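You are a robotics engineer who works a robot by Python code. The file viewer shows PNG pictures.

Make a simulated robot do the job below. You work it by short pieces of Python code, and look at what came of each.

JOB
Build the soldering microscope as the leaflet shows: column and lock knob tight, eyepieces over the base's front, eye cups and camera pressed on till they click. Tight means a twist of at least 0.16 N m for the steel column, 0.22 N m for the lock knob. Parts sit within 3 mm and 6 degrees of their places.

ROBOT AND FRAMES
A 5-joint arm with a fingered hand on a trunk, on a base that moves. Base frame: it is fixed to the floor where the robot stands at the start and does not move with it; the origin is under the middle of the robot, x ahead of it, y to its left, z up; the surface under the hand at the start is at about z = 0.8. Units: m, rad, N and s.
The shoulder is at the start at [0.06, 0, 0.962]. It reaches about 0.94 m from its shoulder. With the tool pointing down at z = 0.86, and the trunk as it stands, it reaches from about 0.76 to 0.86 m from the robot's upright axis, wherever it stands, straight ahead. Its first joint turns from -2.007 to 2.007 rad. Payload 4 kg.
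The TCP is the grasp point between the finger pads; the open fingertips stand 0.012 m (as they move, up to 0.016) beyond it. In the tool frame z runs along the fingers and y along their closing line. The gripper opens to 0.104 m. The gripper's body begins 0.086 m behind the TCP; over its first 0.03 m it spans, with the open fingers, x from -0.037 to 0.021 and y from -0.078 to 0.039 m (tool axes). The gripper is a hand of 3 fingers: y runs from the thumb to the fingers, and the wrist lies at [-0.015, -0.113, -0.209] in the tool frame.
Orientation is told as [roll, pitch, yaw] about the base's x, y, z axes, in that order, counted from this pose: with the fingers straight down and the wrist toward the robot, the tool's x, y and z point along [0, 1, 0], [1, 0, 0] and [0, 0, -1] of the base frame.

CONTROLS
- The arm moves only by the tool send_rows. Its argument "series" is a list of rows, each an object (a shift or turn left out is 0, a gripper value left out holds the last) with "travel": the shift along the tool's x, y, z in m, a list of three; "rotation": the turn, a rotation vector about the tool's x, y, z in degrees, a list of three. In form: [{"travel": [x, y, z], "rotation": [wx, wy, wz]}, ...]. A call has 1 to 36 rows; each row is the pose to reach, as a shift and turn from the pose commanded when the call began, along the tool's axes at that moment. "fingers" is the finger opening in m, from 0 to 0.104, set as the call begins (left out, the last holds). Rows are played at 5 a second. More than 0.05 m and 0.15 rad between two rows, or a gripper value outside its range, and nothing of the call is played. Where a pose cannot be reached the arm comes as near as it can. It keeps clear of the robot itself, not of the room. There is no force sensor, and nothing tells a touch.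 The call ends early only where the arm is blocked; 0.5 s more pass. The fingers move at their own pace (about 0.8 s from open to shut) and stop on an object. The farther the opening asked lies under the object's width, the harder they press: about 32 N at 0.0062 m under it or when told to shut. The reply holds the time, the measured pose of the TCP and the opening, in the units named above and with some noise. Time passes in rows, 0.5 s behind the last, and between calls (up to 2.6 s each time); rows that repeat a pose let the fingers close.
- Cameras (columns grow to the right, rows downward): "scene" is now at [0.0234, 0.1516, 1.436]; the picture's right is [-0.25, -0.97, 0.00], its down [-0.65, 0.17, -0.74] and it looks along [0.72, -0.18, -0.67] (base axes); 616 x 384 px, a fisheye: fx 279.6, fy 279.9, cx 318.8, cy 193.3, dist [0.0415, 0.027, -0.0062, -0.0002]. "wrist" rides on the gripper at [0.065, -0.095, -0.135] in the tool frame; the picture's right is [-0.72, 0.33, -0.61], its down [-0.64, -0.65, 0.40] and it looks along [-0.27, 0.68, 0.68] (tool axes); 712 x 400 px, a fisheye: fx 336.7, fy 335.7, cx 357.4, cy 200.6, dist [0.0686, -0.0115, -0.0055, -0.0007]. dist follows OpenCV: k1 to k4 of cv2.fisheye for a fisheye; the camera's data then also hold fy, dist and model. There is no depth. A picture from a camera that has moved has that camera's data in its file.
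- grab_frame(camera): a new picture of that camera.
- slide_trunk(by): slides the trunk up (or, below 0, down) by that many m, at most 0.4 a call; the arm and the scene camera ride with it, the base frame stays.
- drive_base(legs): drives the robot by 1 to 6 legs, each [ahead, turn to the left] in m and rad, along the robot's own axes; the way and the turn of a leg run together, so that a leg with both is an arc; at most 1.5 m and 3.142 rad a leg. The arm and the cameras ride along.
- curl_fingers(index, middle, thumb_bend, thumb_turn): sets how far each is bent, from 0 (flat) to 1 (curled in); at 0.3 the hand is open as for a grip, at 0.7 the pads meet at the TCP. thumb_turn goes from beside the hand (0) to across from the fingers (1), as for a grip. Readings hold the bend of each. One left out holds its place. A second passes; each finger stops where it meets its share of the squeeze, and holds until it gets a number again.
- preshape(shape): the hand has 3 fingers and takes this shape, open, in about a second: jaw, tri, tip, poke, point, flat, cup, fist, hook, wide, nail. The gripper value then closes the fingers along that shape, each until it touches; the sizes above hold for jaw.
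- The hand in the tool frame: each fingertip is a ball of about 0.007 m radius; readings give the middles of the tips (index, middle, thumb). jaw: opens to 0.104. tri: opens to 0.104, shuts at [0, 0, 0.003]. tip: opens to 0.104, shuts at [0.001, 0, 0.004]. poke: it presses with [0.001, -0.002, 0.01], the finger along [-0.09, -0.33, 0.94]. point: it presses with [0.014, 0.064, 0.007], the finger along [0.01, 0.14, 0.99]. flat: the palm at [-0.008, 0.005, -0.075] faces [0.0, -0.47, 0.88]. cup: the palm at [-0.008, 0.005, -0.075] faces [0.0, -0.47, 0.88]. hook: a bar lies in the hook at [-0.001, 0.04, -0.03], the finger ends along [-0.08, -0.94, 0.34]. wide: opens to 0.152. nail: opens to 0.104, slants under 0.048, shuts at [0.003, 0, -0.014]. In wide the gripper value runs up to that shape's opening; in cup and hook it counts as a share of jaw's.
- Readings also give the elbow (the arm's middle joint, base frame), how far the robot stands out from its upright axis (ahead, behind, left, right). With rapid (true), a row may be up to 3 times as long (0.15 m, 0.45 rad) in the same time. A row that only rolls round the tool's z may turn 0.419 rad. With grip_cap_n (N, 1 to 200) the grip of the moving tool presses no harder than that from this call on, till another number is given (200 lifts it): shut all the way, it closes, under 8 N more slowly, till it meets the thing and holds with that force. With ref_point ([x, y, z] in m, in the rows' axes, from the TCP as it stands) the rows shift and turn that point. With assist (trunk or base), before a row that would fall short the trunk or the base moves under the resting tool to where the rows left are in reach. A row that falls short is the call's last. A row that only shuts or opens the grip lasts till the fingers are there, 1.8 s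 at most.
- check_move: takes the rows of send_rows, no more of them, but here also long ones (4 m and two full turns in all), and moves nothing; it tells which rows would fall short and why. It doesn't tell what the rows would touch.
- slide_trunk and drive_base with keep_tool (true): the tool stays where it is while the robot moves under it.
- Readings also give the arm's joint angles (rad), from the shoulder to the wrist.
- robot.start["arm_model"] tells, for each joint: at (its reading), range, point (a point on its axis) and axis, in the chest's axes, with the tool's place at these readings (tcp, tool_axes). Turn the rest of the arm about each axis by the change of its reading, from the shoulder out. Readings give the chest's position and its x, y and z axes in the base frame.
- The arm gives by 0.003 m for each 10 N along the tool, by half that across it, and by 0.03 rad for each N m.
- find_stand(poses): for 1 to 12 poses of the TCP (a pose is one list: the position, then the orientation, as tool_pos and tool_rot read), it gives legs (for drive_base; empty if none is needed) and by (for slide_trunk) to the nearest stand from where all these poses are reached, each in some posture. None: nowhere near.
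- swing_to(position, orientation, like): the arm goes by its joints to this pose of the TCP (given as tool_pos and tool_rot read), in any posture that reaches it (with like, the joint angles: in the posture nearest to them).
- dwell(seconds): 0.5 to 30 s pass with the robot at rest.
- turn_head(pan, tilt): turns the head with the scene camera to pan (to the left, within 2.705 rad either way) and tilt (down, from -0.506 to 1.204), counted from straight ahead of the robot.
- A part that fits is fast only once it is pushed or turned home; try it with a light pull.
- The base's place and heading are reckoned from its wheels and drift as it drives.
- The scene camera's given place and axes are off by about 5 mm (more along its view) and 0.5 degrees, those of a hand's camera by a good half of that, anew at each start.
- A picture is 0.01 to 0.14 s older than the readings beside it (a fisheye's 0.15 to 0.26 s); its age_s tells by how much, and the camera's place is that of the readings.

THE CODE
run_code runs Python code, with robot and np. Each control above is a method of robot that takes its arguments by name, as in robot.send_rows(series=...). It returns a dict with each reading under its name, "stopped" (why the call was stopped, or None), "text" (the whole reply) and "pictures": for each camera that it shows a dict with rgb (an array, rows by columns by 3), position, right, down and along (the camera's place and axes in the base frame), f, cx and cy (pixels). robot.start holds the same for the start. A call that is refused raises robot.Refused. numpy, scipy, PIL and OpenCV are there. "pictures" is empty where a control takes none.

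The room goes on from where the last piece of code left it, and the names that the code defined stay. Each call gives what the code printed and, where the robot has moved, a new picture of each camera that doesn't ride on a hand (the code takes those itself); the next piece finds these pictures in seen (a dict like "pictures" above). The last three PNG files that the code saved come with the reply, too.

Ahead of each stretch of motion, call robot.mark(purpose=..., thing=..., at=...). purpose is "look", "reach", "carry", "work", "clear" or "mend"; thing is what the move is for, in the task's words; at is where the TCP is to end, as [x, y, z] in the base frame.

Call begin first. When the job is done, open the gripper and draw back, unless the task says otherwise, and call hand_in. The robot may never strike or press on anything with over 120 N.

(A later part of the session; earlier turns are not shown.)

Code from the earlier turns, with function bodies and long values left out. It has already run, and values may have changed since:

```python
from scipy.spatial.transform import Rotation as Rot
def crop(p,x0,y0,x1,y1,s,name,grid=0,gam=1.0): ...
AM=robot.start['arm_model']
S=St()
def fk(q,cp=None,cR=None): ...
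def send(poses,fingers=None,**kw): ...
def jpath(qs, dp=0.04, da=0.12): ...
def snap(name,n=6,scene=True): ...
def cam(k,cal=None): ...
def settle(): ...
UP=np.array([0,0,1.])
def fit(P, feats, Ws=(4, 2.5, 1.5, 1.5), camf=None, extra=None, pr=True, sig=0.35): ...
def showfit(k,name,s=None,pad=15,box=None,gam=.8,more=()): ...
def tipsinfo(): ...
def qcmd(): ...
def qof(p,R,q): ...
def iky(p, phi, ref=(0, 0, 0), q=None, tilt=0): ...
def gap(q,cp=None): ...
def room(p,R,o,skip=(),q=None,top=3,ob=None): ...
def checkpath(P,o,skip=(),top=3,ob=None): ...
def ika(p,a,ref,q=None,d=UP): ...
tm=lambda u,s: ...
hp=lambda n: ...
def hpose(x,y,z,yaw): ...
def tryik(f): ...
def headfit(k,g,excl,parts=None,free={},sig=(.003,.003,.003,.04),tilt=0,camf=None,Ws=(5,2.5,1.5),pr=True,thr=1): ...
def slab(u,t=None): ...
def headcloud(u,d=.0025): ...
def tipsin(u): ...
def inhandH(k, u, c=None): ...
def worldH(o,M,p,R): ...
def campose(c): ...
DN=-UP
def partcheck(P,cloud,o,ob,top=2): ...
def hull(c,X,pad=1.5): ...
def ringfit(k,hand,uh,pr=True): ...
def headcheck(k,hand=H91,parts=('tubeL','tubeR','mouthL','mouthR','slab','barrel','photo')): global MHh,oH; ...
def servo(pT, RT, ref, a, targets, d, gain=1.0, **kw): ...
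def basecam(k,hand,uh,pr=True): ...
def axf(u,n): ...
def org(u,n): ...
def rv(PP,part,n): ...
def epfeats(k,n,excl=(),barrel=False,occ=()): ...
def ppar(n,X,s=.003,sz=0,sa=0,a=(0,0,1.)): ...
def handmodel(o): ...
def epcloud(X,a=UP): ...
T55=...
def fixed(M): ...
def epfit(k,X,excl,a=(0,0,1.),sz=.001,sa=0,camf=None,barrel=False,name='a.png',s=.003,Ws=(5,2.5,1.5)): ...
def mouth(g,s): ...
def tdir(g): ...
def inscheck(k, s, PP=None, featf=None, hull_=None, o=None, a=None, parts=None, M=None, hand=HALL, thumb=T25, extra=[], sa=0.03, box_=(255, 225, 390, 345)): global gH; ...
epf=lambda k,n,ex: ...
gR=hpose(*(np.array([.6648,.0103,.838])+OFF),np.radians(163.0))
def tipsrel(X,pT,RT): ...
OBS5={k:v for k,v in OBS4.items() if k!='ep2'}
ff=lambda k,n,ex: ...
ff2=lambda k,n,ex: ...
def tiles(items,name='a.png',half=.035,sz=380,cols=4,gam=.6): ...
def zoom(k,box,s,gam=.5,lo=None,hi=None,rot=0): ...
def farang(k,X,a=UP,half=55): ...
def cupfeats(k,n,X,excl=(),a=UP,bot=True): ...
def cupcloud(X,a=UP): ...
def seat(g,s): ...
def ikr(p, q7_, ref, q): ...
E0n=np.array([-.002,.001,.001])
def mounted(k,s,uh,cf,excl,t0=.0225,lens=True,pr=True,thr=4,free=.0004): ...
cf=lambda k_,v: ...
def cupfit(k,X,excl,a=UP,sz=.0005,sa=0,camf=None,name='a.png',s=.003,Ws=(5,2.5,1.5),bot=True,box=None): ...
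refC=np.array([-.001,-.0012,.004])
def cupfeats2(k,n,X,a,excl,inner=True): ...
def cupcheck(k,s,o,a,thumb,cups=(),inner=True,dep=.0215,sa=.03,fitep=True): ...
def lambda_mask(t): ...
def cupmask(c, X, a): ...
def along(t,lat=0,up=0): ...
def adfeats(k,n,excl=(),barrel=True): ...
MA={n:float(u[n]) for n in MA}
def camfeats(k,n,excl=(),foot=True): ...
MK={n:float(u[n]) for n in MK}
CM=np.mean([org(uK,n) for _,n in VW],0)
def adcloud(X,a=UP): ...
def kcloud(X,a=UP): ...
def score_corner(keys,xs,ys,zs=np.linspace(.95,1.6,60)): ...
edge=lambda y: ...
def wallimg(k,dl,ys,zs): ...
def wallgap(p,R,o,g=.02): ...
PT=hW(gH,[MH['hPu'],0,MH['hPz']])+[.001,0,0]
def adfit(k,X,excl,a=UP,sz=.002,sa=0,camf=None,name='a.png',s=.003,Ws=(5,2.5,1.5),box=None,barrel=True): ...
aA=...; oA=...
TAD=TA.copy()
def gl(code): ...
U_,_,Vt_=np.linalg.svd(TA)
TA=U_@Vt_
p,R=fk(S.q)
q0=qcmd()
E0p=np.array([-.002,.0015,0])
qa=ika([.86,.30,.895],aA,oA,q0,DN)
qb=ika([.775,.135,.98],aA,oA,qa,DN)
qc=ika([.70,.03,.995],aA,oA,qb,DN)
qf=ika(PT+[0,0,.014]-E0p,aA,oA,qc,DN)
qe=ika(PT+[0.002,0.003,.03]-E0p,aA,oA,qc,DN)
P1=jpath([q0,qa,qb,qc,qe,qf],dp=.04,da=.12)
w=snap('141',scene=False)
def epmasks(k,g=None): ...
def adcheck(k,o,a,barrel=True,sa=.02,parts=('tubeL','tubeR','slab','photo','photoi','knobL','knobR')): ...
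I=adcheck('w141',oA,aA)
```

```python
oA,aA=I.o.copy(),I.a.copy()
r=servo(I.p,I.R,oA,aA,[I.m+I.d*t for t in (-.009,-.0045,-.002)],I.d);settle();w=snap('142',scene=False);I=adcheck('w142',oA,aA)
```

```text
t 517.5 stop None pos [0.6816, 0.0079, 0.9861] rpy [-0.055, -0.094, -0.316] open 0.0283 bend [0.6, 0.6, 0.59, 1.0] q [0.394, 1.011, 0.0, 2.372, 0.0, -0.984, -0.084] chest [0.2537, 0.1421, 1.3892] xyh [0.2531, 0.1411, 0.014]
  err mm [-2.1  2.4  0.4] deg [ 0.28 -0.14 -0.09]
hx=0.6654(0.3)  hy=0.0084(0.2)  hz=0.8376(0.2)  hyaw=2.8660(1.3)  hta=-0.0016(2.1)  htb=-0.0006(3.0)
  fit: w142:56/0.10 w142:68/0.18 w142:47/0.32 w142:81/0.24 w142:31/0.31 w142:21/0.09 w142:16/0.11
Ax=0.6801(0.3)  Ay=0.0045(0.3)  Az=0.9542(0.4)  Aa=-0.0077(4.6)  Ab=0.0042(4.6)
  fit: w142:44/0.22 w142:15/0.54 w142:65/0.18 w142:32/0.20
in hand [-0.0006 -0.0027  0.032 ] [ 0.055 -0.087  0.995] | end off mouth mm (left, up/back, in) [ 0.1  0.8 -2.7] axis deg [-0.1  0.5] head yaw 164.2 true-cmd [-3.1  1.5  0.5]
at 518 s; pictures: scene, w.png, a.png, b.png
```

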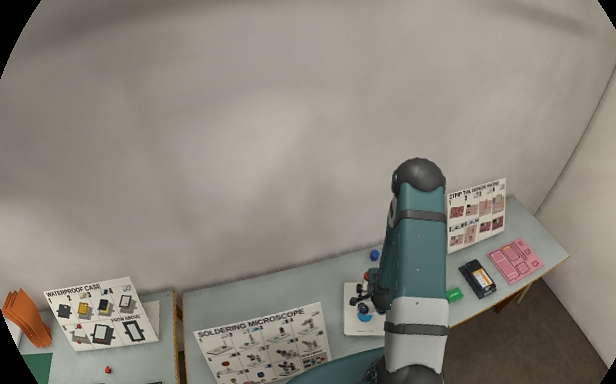

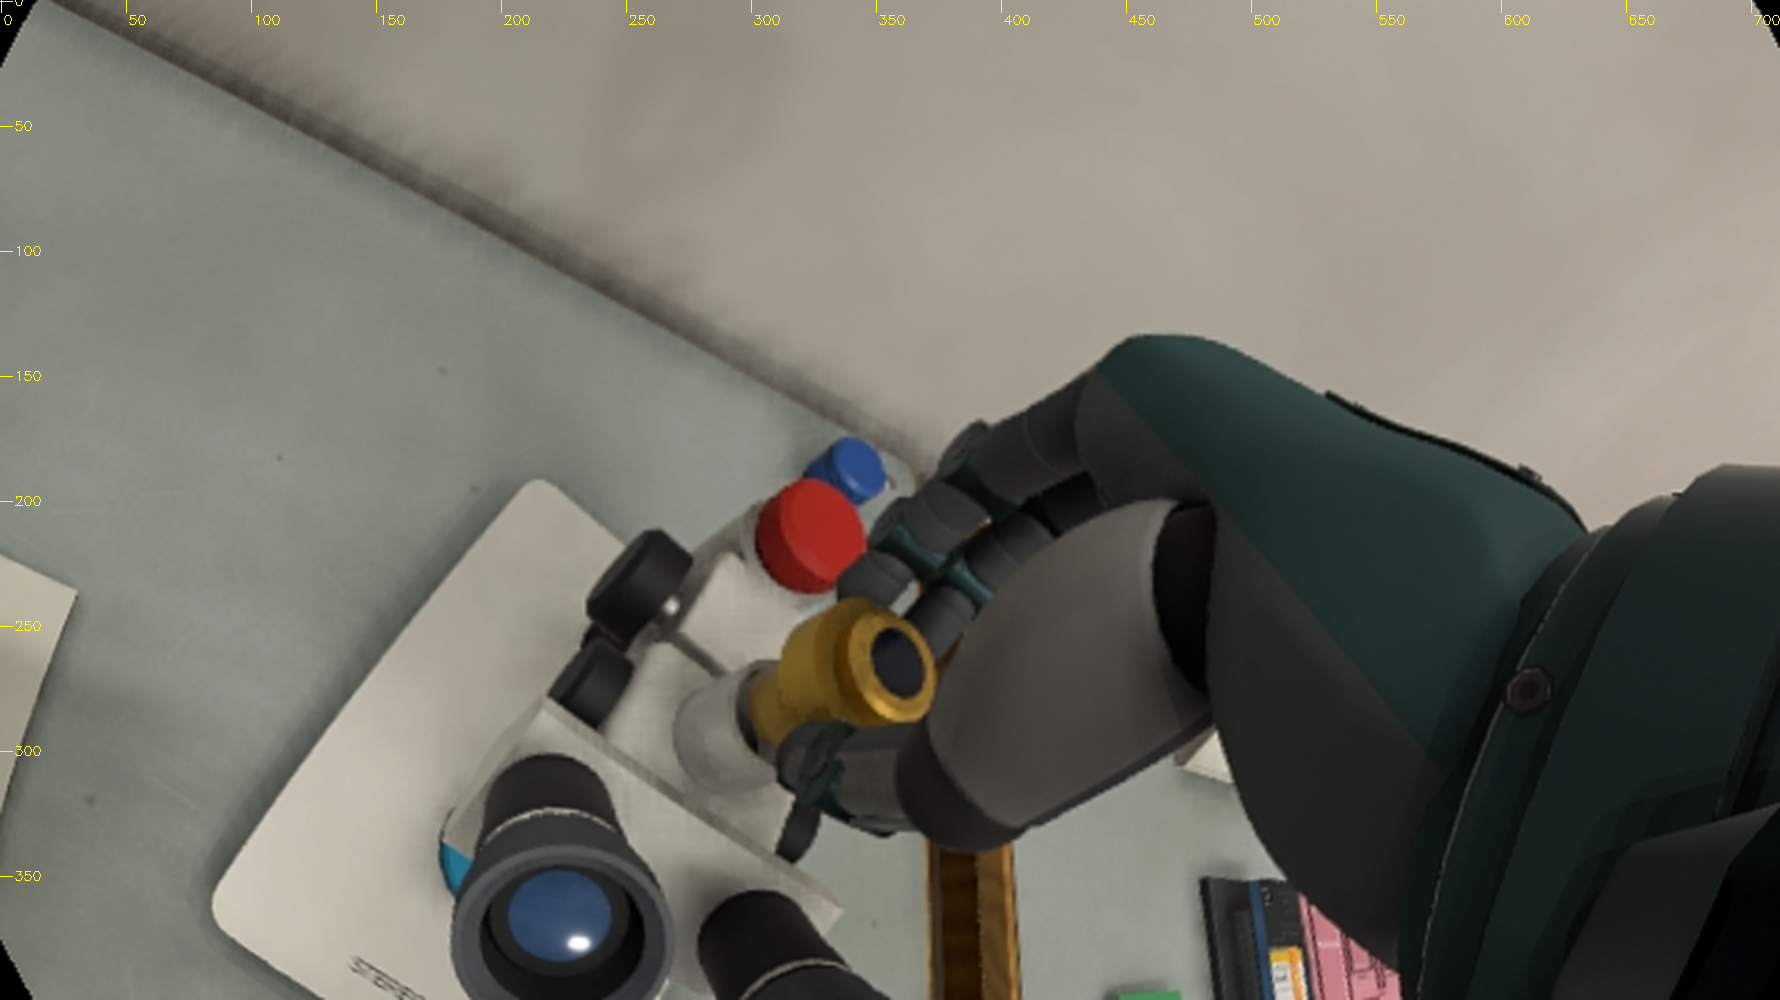

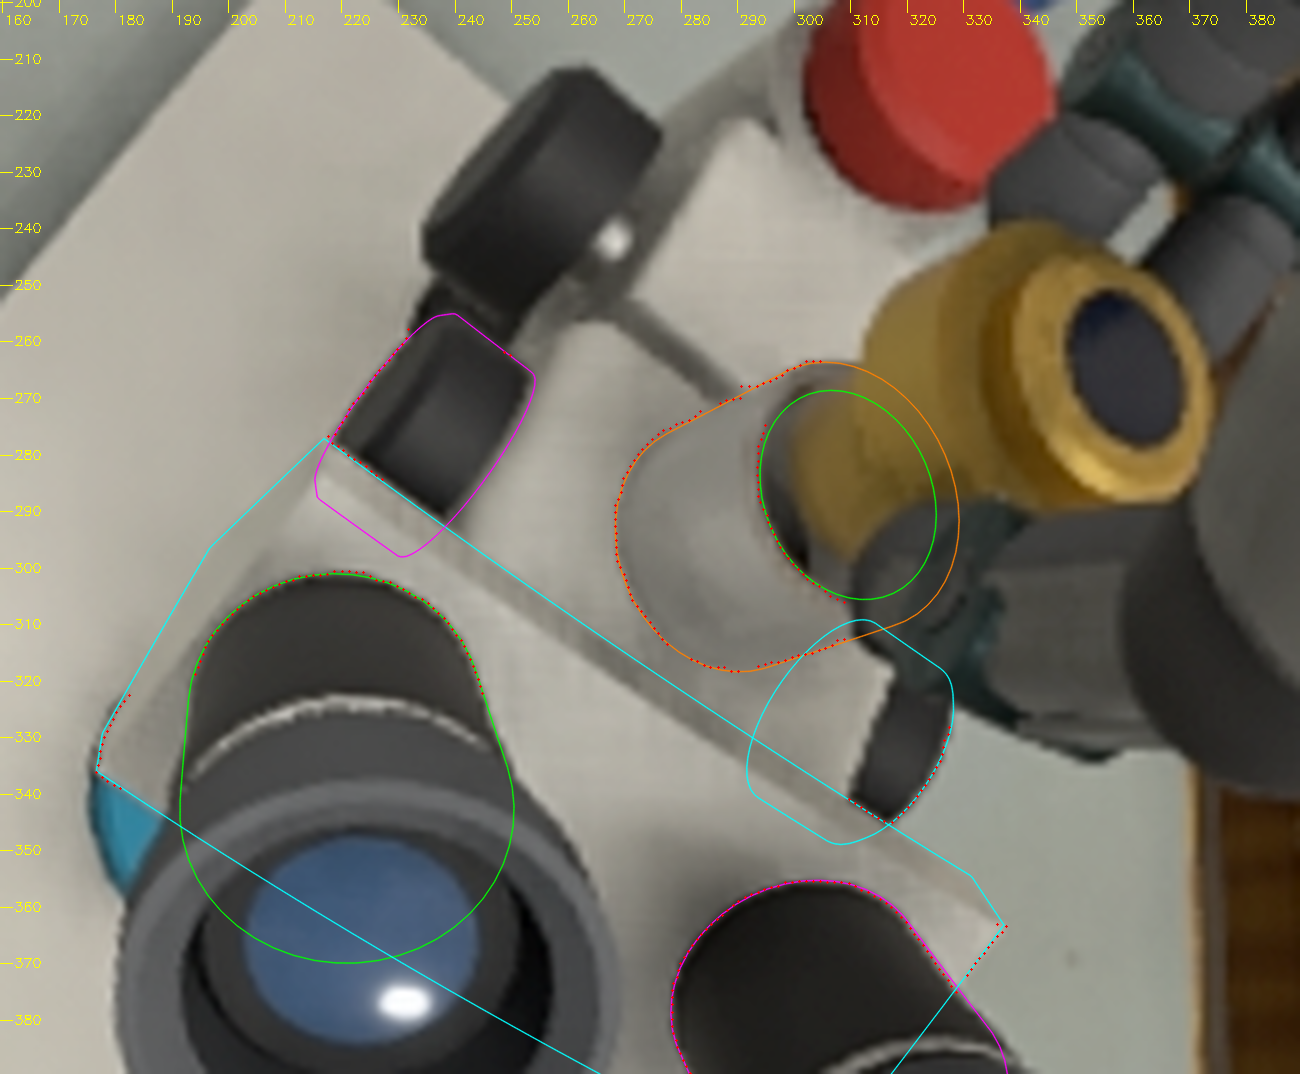

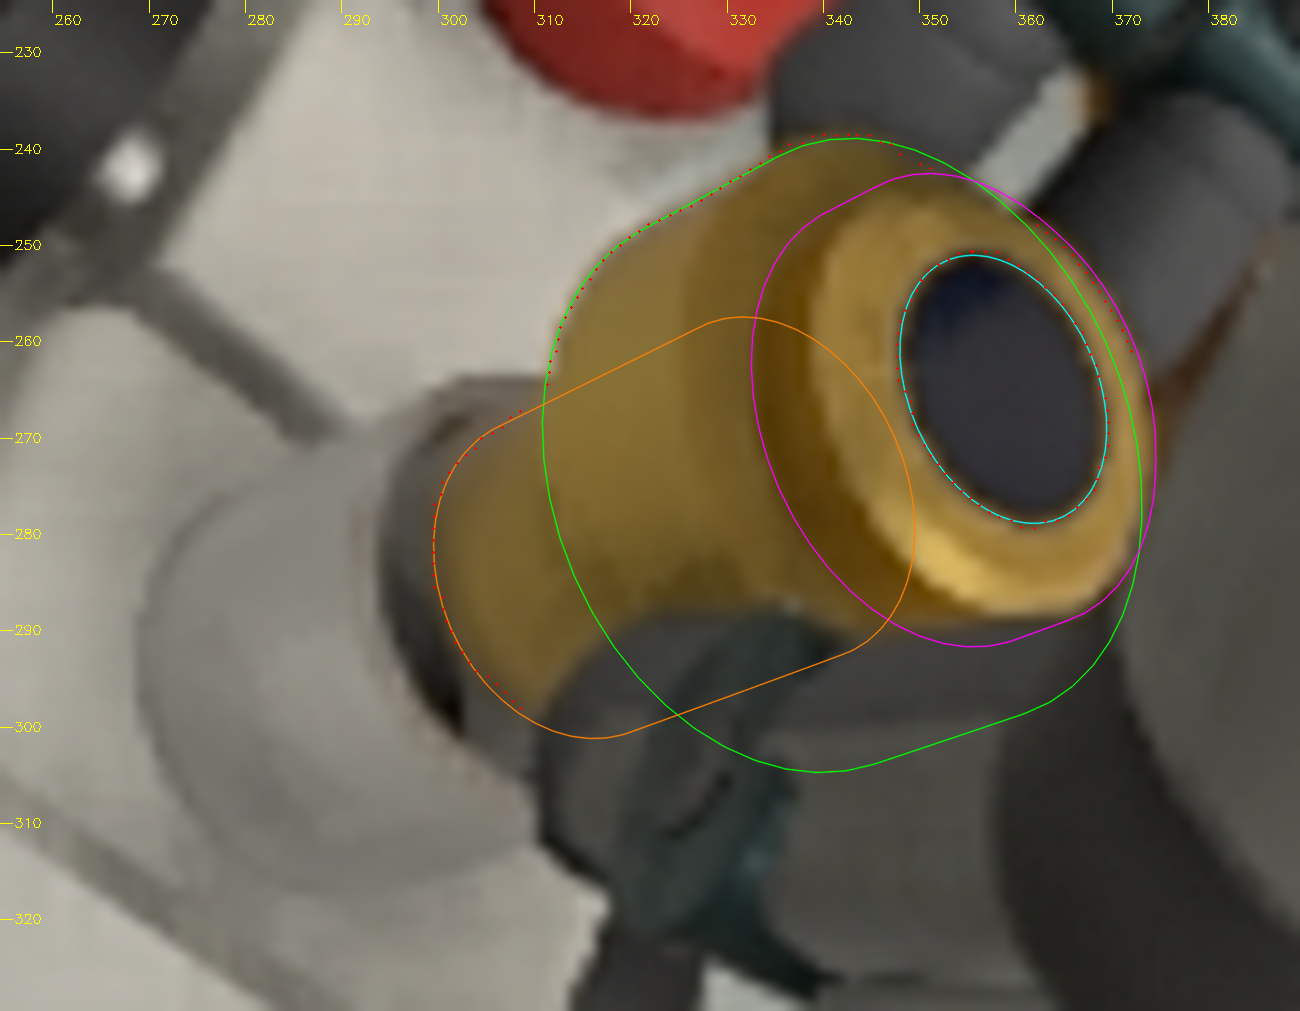

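```python
r=servo(I.p,I.R,oA,aA,[I.m+I.d*t for t in (-.0005,.003,.008,.014,.019,.0215,.0232)],I.d);settle();w=snap('143',scene=False);tipsinfo()
I=adcheck('w143',oA,aA,barrel=False,parts=('tubeL','tubeR','slab','photo','knobL','knobR'))
```

```text
t 519.7 stop None pos [0.6813, 0.0077, 0.9605] rpy [-0.055, -0.087, -0.313] open 0.0283 bend [0.6, 0.6, 0.59, 1.0] q [0.393, 1.091, 0.0, 2.32, 0.0, -1.002, -0.084] chest [0.2532, 0.1423, 1.3893] xyh [0.2531, 0.1411, 0.014]
  err mm [-1.9  2.2  0.7] deg [ 0.4  -0.14 -0.07]
t 520.2 bend [0.6, 0.6, 0.59, 1.0] open 0.0283 tips [[0.007, 0.0203, 0.0035], [-0.0121, 0.0212, 0.003], [-0.0001, -0.0219, 0.0034]] h [ 0.0141  0.0151 -0.0195] v [ 0.015   0.0152 -0.0105]
hx=0.6660(0.3)  hy=0.0088(0.2)  hz=0.8381(0.2)  hyaw=2.8637(1.3)  hta=0.0021(2.3)  htb=-0.0003(2.6)
  fit: w143:67/0.12 w143:68/0.15 w143:58/0.22 w143:50/0.25 w143:16/0.17 w143:5/0.09
Ax=0.6799(0.6)  Ay=0.0047(0.5)  Az=0.9313(0.6)  Aa=0.0052(8.3)  Ab=0.0054(7.5)
  fit: w143:45/0.17 w143:14/0.70 w143:57/0.19
in hand [-0.001  -0.0027  0.0311] [ 0.049 -0.088  0.995] | end off mouth mm (left, up/back, in) [ 0.2 -0.2 20.5] axis deg [-0.4 -0.2] head yaw 164.1 true-cmd [-2.3  2.   2.6]
at 520 s; pictures: scene, w.png, a.png, b.png
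```

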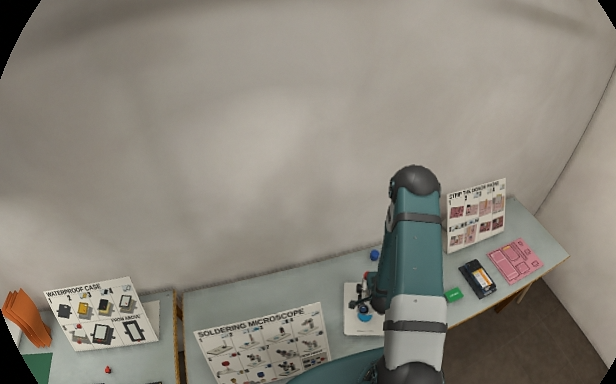

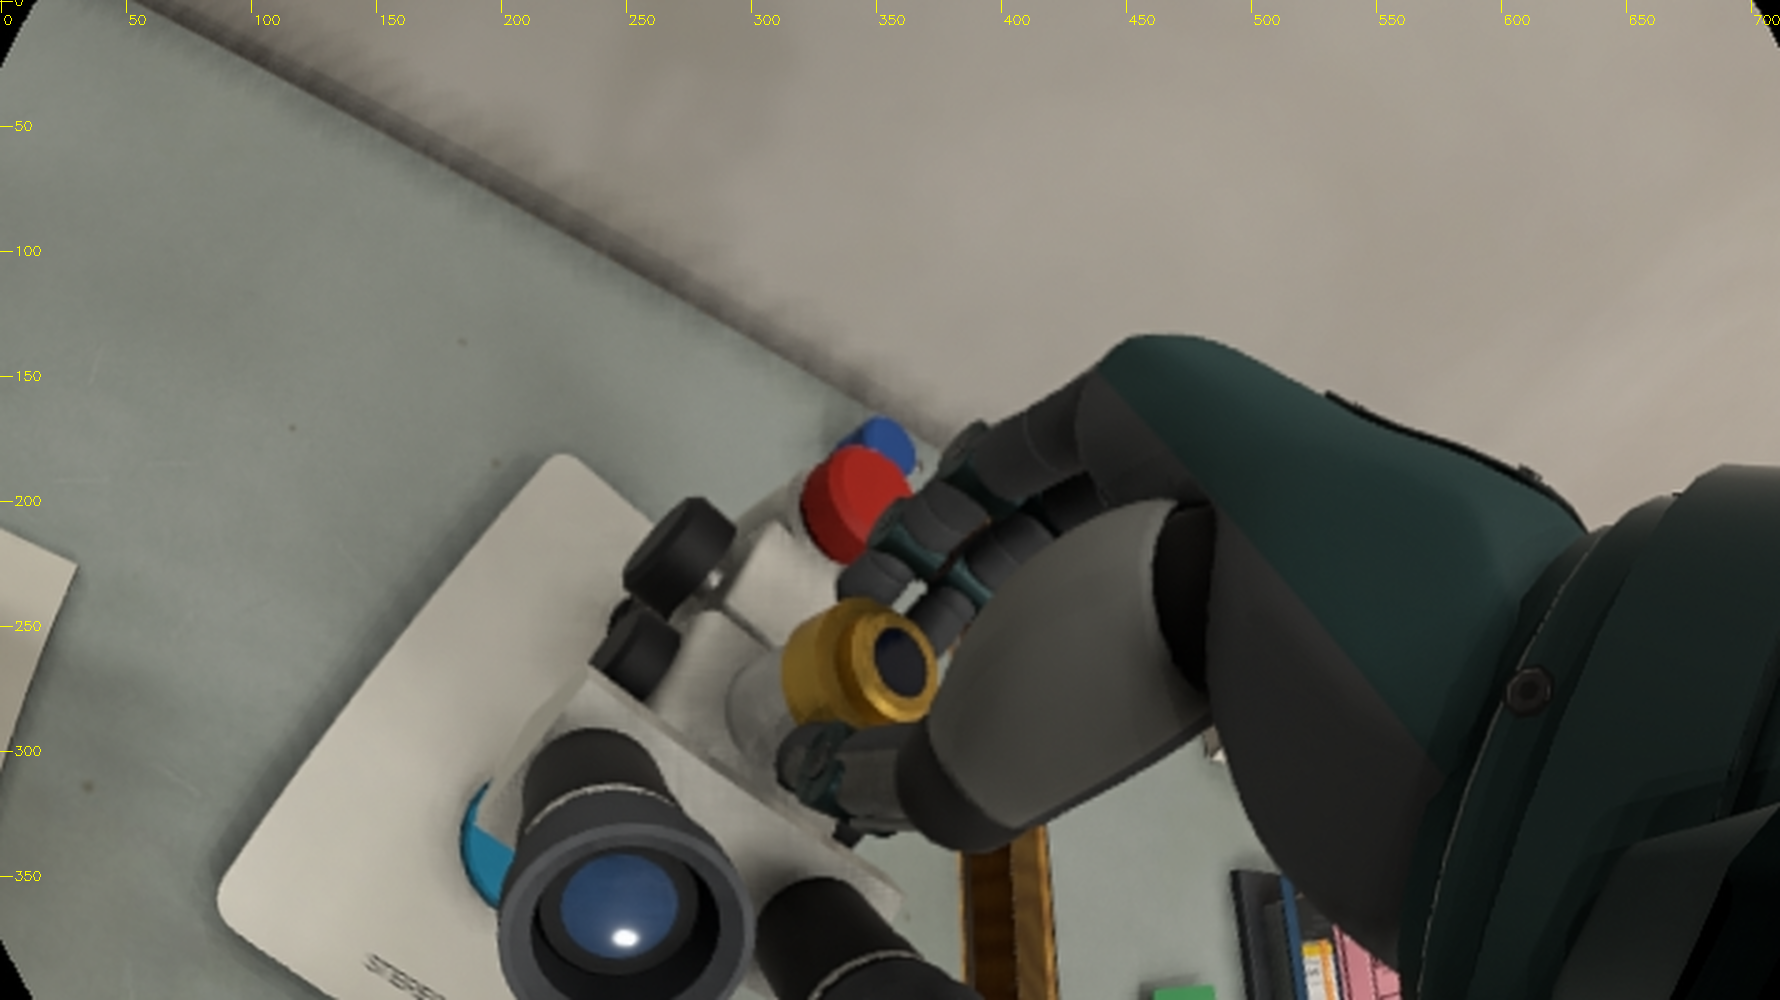

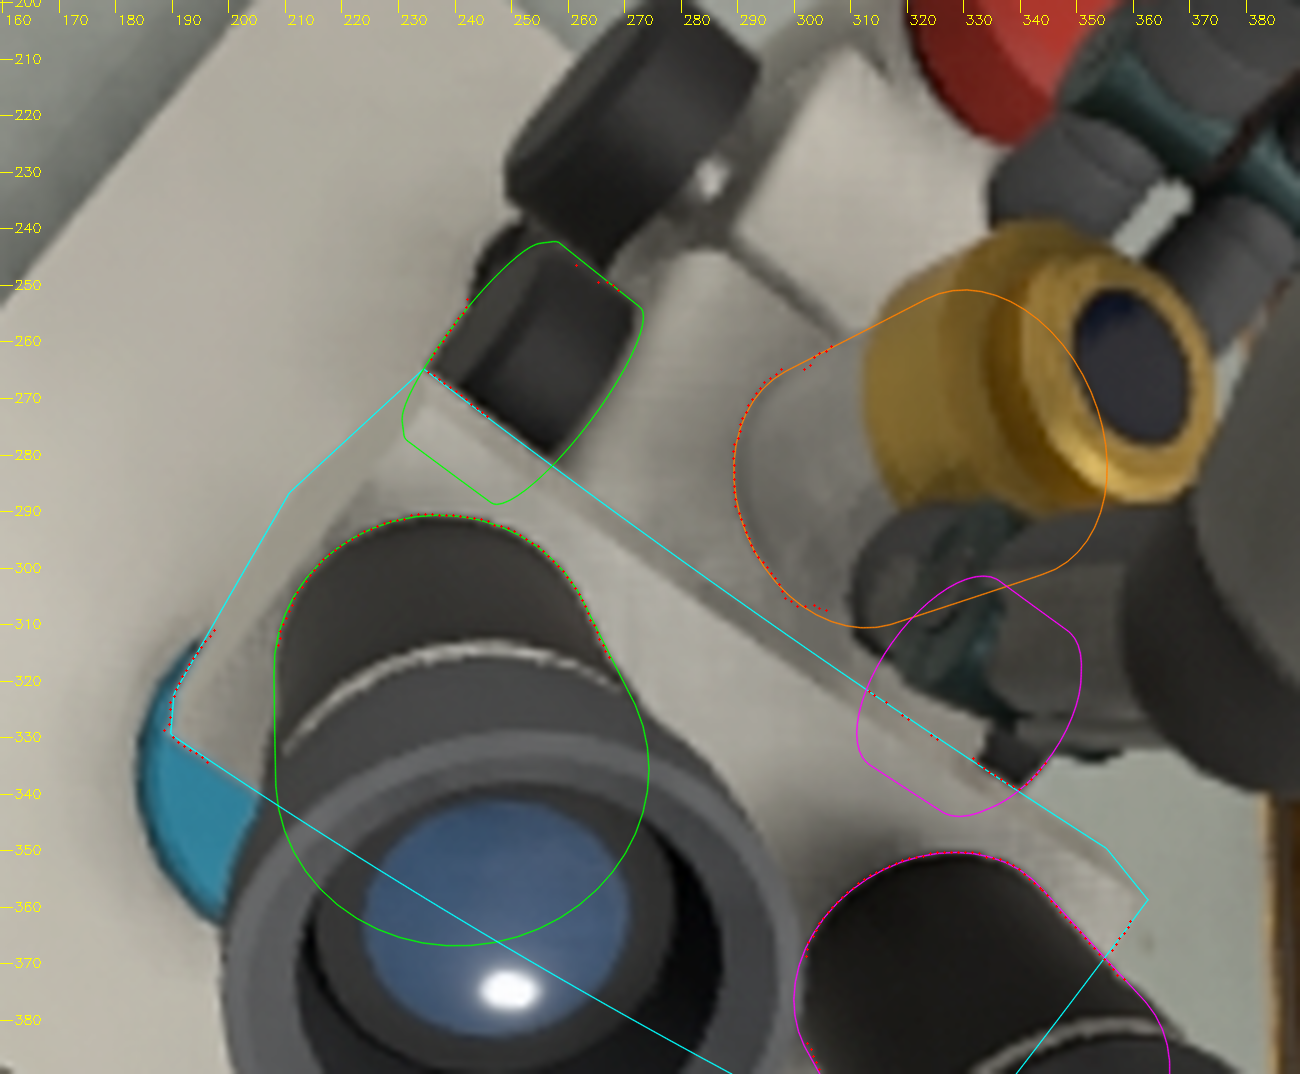

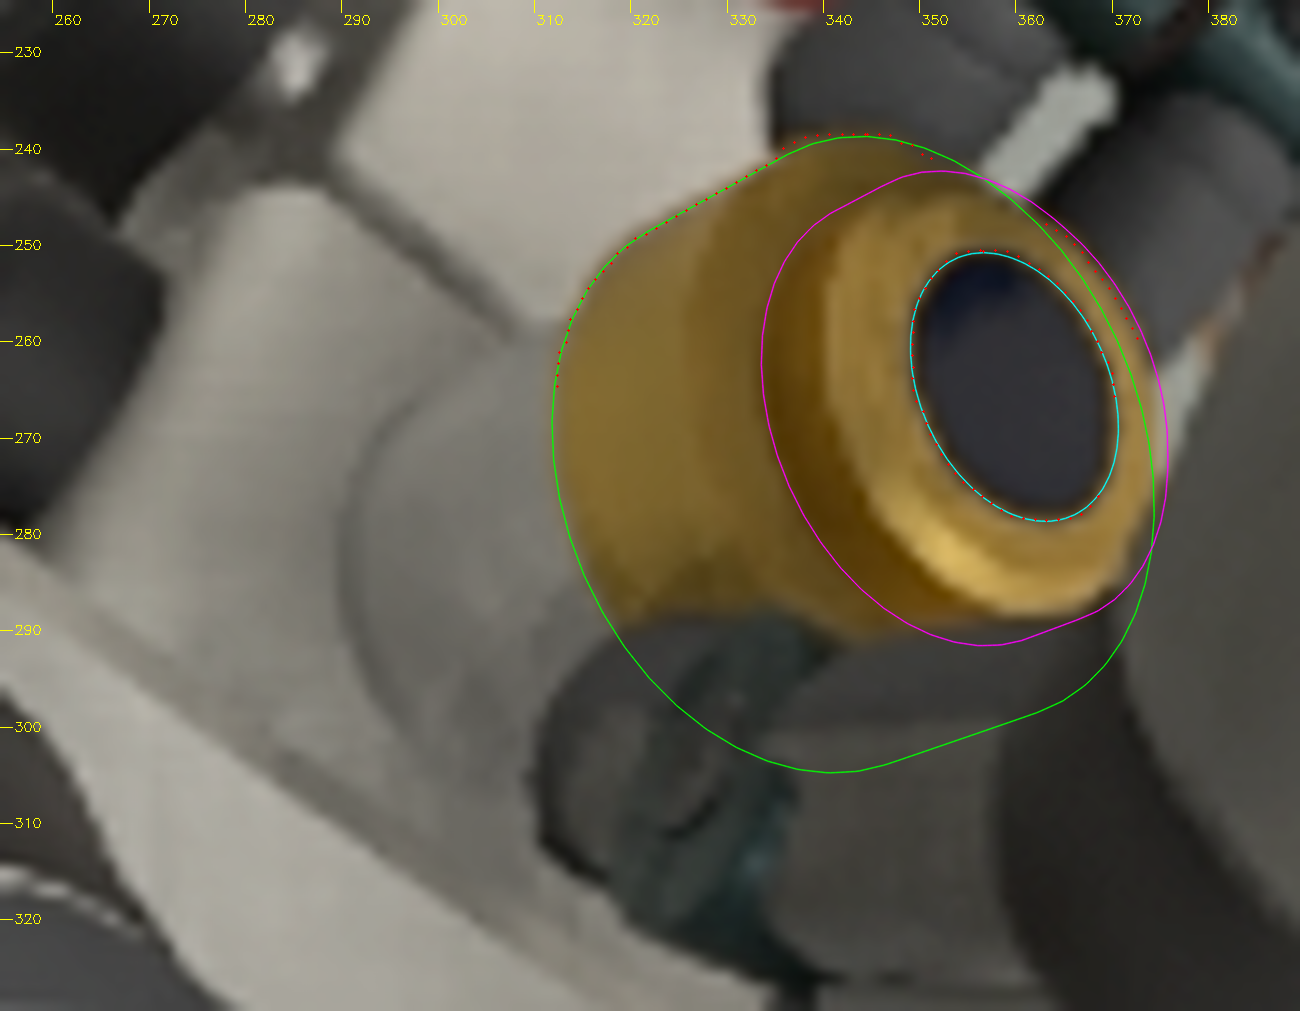

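```python
q0=qcmd();Xc=S.Cp+S.CR@oA;dC=S.CR@aA
up_=lambda h:fk(ika(Xc+[0,0,h],aA,oA,q0,dC))
robot.mark(purpose='clear',thing='brass adapter',at=[float(x) for x in up_(.038)[0]])
r=send([up_(.001),up_(.001),up_(.008),up_(.023),up_(.038)],fingers=.046);settle();w=snap('144',scene=False)
OBS5['adapterM']=adcloud(PT-[0,0,.0205])
q0=qcmd();HK=.025
qg=iky(CM+[0,0,HK]-E0n,0,refC,np.array([.45,1.5,0,1,0,.3,0]),tilt=np.radians(-2));Rg=fk(qg)[1]
qh=iky(CM+[-.002,0,HK+.038]-E0n,0,refC,qg,tilt=np.radians(-2))
qa=iky([.76,-.045,1.0],0,refC,q0,tilt=np.radians(-3));qb=iky([.885,-.112,.915],0,refC,qa,tilt=np.radians(-2))
for q in (qa,qb,qh,qg): print(q.round(3),fk(q)[0].round(3))
P1=jpath([q0,qa,qb,qh],dp=.04,da=.12);q=q0
for p,R in P1+[fk(qg)]: q=qof(p,R,q);print(p.round(3),wallgap(p,R,.06,.016),'|',' | '.join([s for s in room(p,R,.06,(),q,4,OBS5).split(' | ') if 'wall' not in s][:3]))
```

```text
t 521.7 stop None pos [0.6818, 0.0069, 0.9996] rpy [-0.055, -0.087, -0.313] open 0.0441 bend [0.53, 0.53, 0.52, 1.0] q [0.393, 0.962, 0.0, 2.396, 0.0, -0.949, -0.084] chest [0.2538, 0.1421, 1.3892] xyh [0.2531, 0.1411, 0.014]
  err mm [-1.4  1.4  1.8] deg [ 0.4  -0.14 -0.07]
[ 0.439  0.944  0.     2.121  0.    -0.622 -0.033] [ 0.761 -0.044  1.004]
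[ 0.454  1.316  0.     1.439  0.    -0.294 -0.026] [ 0.886 -0.111  0.919]
[ 0.455  1.722  0.     0.812  0.    -0.073 -0.024] [ 0.938 -0.136  0.826]
[ 0.454  1.916  0.     0.522  0.     0.023 -0.024] [ 0.94  -0.136  0.788]
[ 0.699 -0.005  0.997] wall index 250.3 | adapterM-thumb 11.4 | photo-thumb 32.0 | cupR-thumb 42.7
[ 0.73  -0.027  0.998] wall index 220.1 | adapterM-thumb 16.2 | photo-thumb 35.2 | body-thumb 59.4
[ 0.763 -0.045  1.004] wall index 189.5 | adapterM-thumb 47.4 | photo-thumb 59.5 | knob-thumb 65.3
[ 0.796 -0.063  1.006] wall index 158.0 | knob-thumb 64.3 | column-thumb 74.7 | adapterM-thumb 80.0
[ 0.827 -0.08   0.99 ] wall index 128.9 | knob-thumb 57.3 | column-thumb 72.0 | collar-thumb 75.0
[ 0.85  -0.093  0.964] wall index 105.5 | knob-thumb 57.1 | collar-thumb 67.6 | column-thumb 74.0
[ 0.872 -0.104  0.935] wall index 84.4 | knob-thumb 64.0 | collar-thumb 72.0 | lug-thumb 73.2
[ 0.897 -0.116  0.908] wall index 60.2 | lug-thumb 81.8 | knob-thumb 85.8 | rod-thumb 86.0
[ 0.918 -0.127  0.879] wall index 39.6 | camera-index 67.3 | knob-cam 91.4 | lug-thumb 91.7
[ 0.933 -0.134  0.844] wall index 25.3 | camera-index 35.1 | bench-thumb 72.1 | knob-cam 81.8
[ 0.938 -0.136  0.826] wall index 20.9 | camera-thumb 17.0 | bench-thumb 53.7 | knob-cam 78.9
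[ 0.94  -0.136  0.788] wall index 18.9 | camera-thumb 4.8 | bench-thumb 15.7 | knob-fore 59.7
at 522 s; pictures: scene, w.png
```

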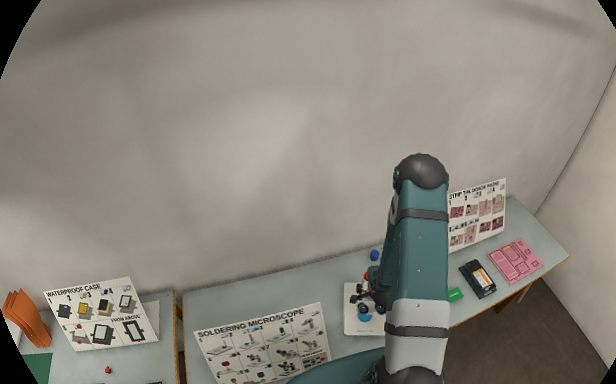

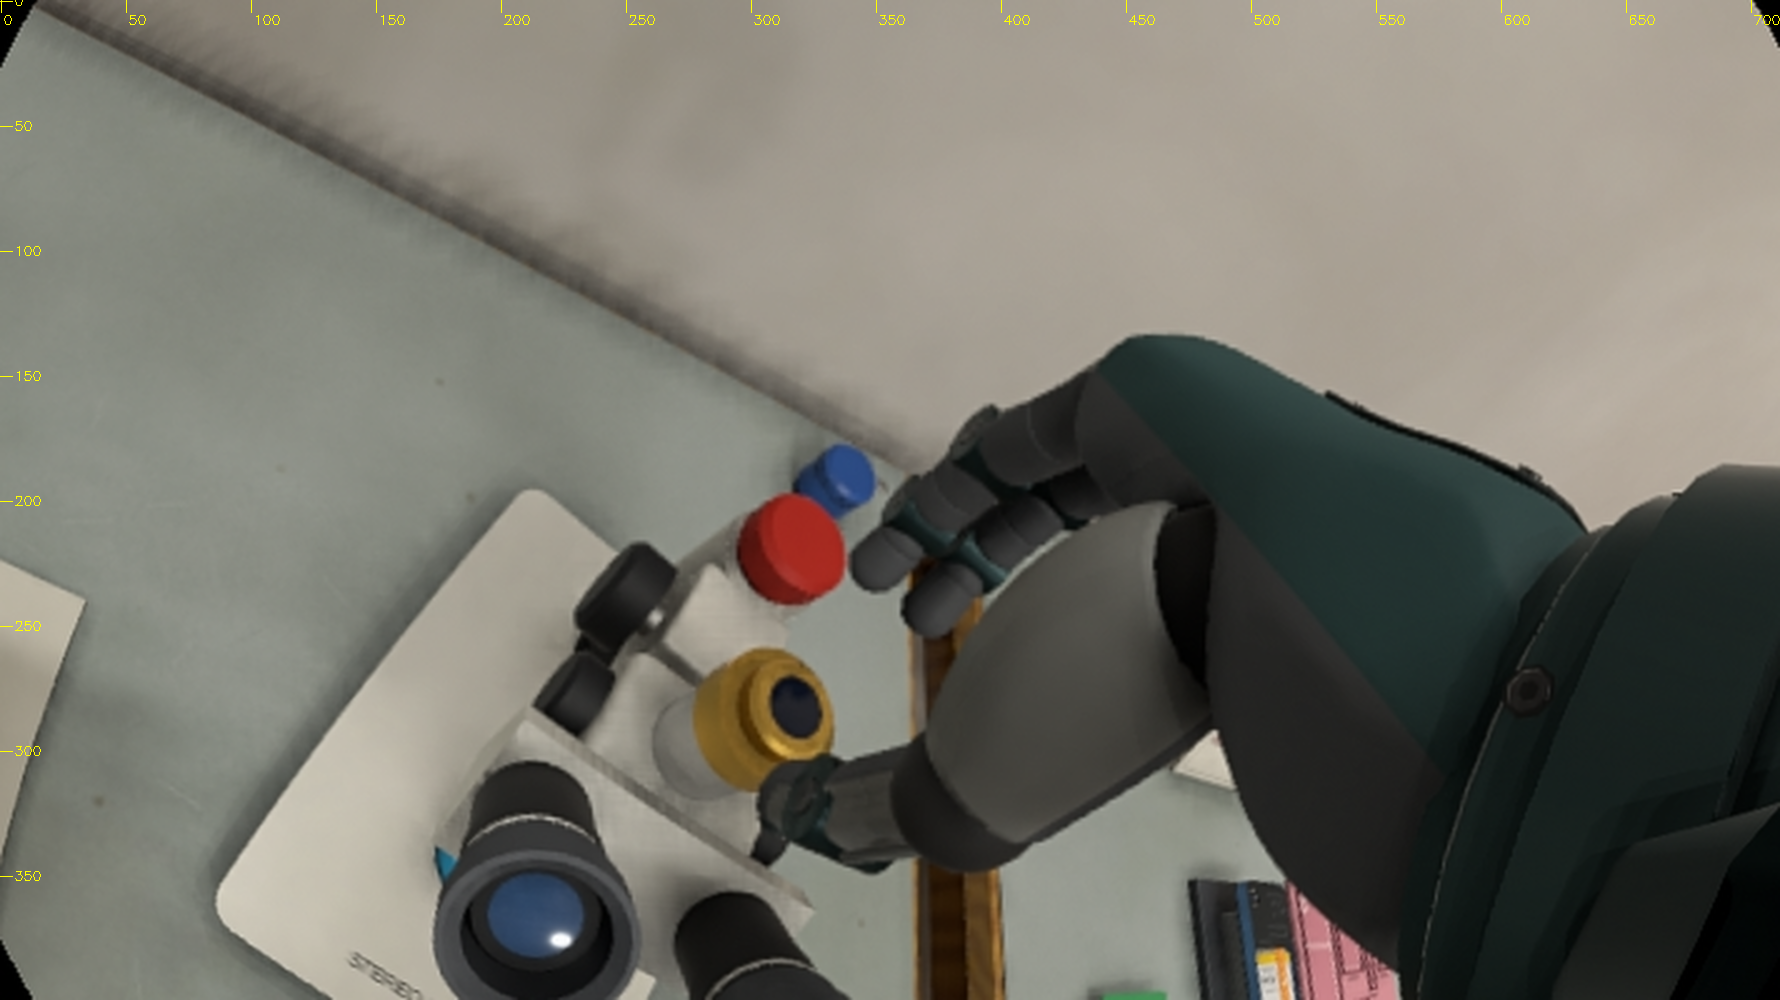

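```python
qa=iky([.715,-.016,1.006],0,refC,q0,tilt=np.radians(-4));qa2=iky([.80,-.066,.995],0,refC,qa,tilt=np.radians(-3))
P1=jpath([q0,qa,qa2,qb,qh],dp=.04,da=.12);checkpath(P1[:4],.06,ob=OBS5,top=2)
robot.mark(purpose='reach',thing='camera',at=[float(x) for x in fk(qg)[0]])
r=send(P1,fingers=.06);settle();w=snap('145',scene=False);tipsinfo();crop(w,240,170,440,370,6,'a.png',10)
```

```text
[ 0.698 -0.004  1.005] adapterM-thumb 18.7 | photo-thumb 39.3
[ 0.729 -0.024  1.008] adapterM-thumb 24.1 | photo-thumb 44.2
[ 0.762 -0.043  1.004] adapterM-thumb 45.3 | photo-thumb 57.5
[ 0.795 -0.062  1.   ] knob-thumb 58.5 | column-thumb 68.9
t 524.7 stop None pos [0.933, -0.1352, 0.8259] rpy [-0.013, -0.031, -0.42] open 0.0582 bend [0.47, 0.47, 0.48, 1.0] q [0.45, 1.705, 0.0, 0.848, 0.0, -0.087, -0.024] chest [0.2537, 0.142, 1.3893] xyh [0.2531, 0.1411, 0.014]
  err mm [-4.7  0.6 -0.1] deg [0.2  0.15 0.1 ]
t 525.2 bend [0.47, 0.47, 0.48, 1.0] open 0.0582 tips [[0.0068, 0.0363, 0.0037], [-0.0119, 0.0372, 0.0036], [-0.0004, -0.038, 0.003]] h [ 0.0268  0.0275 -0.0322] v [ 0.0248  0.0253 -0.0205]
at 525 s; pictures: scene, w.png, a.png
```

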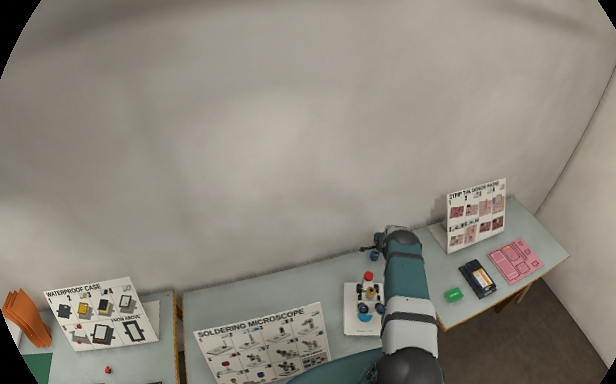

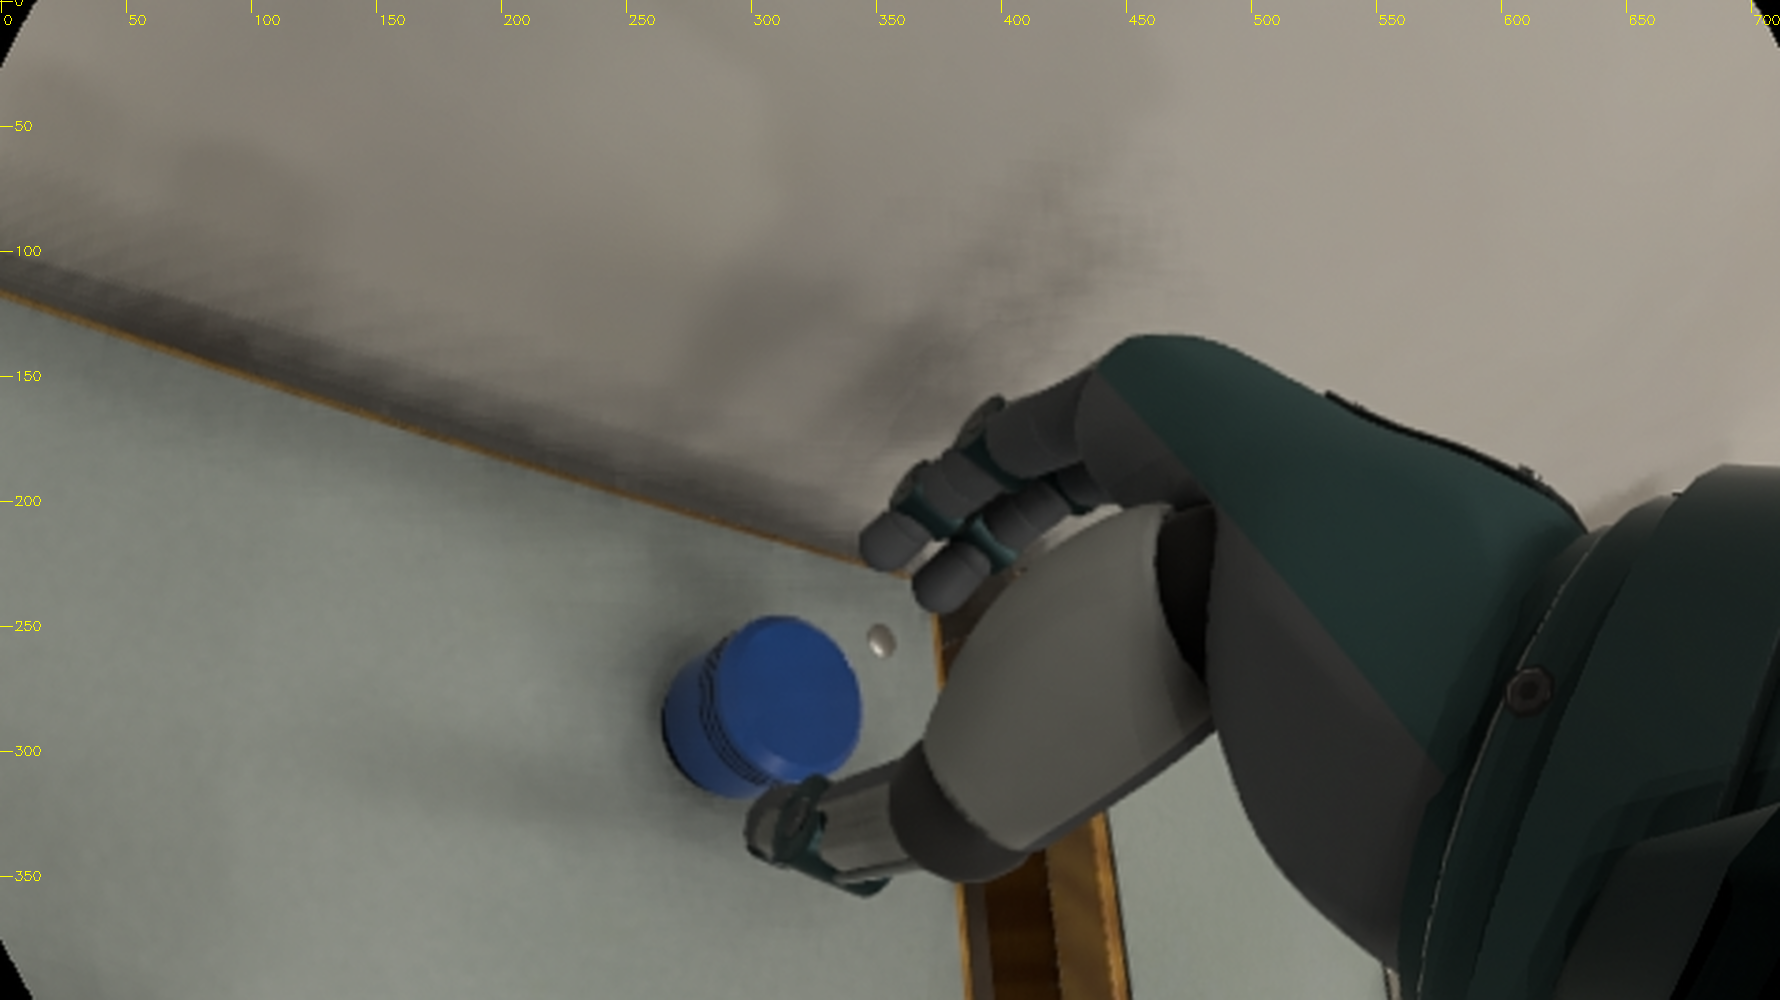

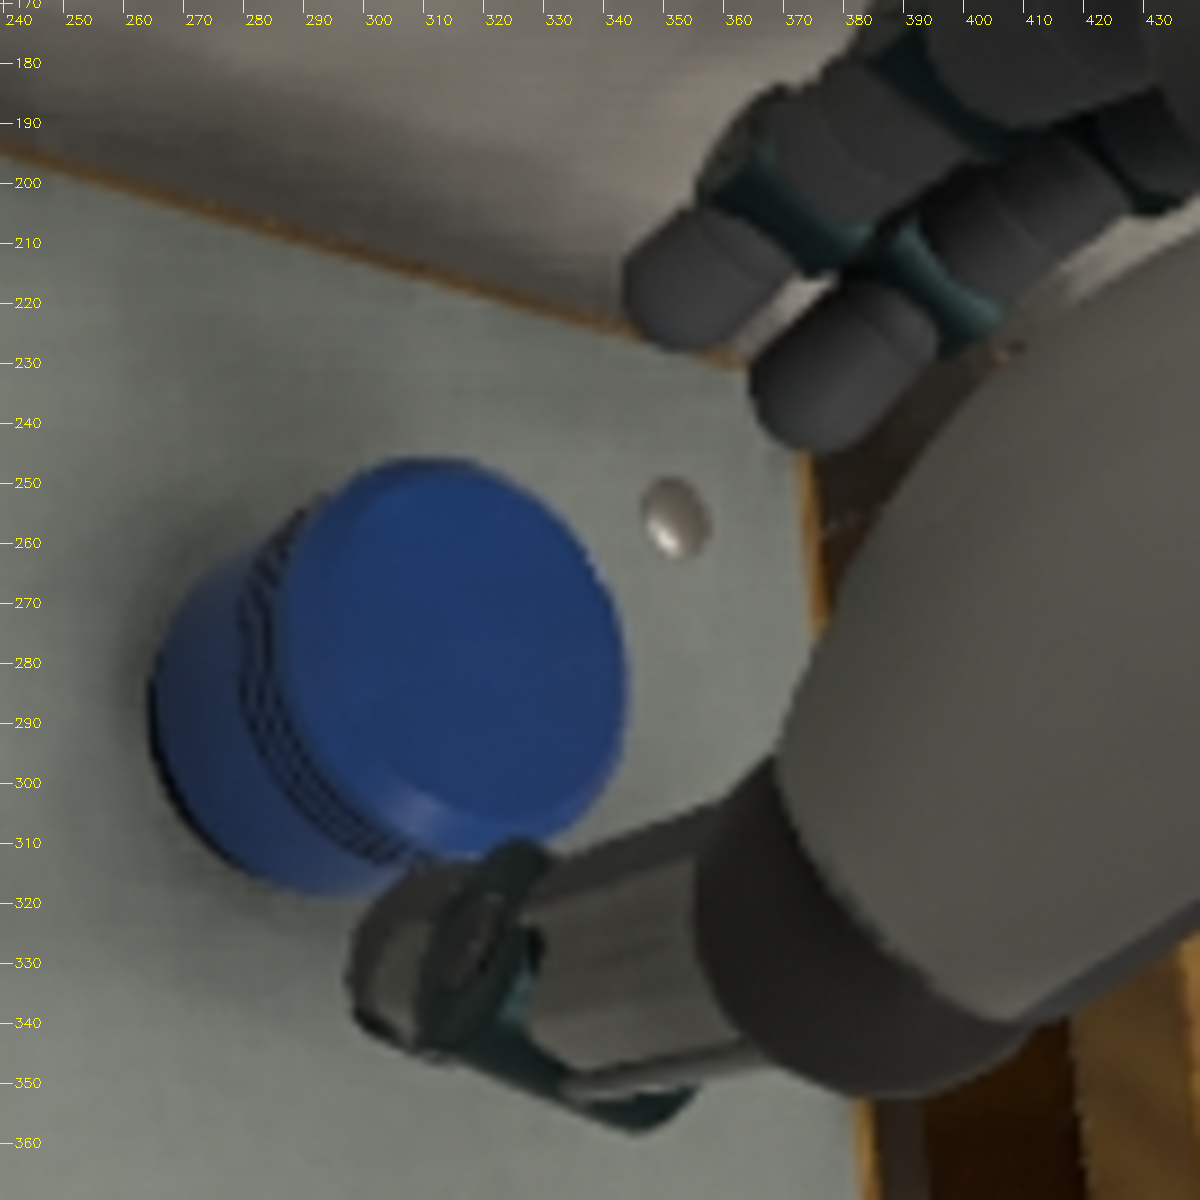

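```python
def kfit(k,X,excl,a=UP,sz=.002,sa=0,camf=None,name='a.png',s=.003,Ws=(5,2.5,1.5),box=None,foot=True):
    a=np.array(a,float);P=fixed(MK);P.update(ppar('A',X,s,sz,sa,a/a[2]));u=fit(P,camfeats(k,'A',excl,foot),Ws=Ws,camf=camf)
    if name: showfit(k,name,10,15,box=box)
    return org(u,'A'),axf(u,'A')
X,A_=kfit('w145',CM,[T55]);pc,Rc=campose(cam('w145'));print(X.round(4),((X+[0,0,HK]-pc)@Rc).round(4),(pc-S.Cp).round(4))
assert np.linalg.norm(X-CM)<.005
CM=X.copy();e=pc+Rc@refC-(S.Cp+S.CR@refC);q=qcmd();P1=[];G=CM+[0,0,HK]-e
for h in (.028,.015,.005,0):
    q=iky(G+[0,0,h],0,refC,q,tilt=np.radians(-2));P1.append(fk(q))
print(q.round(3),wallgap(P1[-1][0]+e,P1[-1][1],.06,.015))
r=send(P1);settle();w=snap('146',scene=False)
X,A_=kfit('w146',CM,[T55]);pc,Rc=campose(cam('w146'));print(X.round(4),'body centre in hand',((X+[0,0,HK]-pc)@Rc).round(4),(pc-S.Cp).round(4))
```

```text
Ax=0.9352(0.1)  Ay=-0.1369(0.2)  Az=0.7614(0.3)
  fit: w145:141/0.22 w145:21/0.14
[ 0.9352 -0.1369  0.7614] [0.0002 0.0007 0.0417] [-0.0042  0.0002  0.002 ]
[ 0.454  1.923  0.     0.505  0.     0.033 -0.024] wall index 21.0
t 526.4 stop None pos [0.9377, -0.1351, 0.7883] rpy [-0.016, -0.031, -0.421] open 0.0582 bend [0.47, 0.47, 0.48, 1.0] q [0.45, 1.894, 0.0, 0.562, 0.0, 0.007, -0.024] chest [0.2536, 0.1421, 1.3892] xyh [0.2531, 0.1411, 0.014]
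  err mm [-3.2  1.4 -0.1] deg [ 0.04  0.23 -0.02]
Ax=0.9344(0.2)  Ay=-0.1362(0.2)  Az=0.7617(0.3)
  fit: w146:107/0.24 w146:39/0.09
[ 0.9344 -0.1362  0.7617] body centre in hand [ 0.     -0.0022  0.0039] [-0.0045 -0.0004  0.0023]
at 527 s; pictures: scene, w.png, a.png
```

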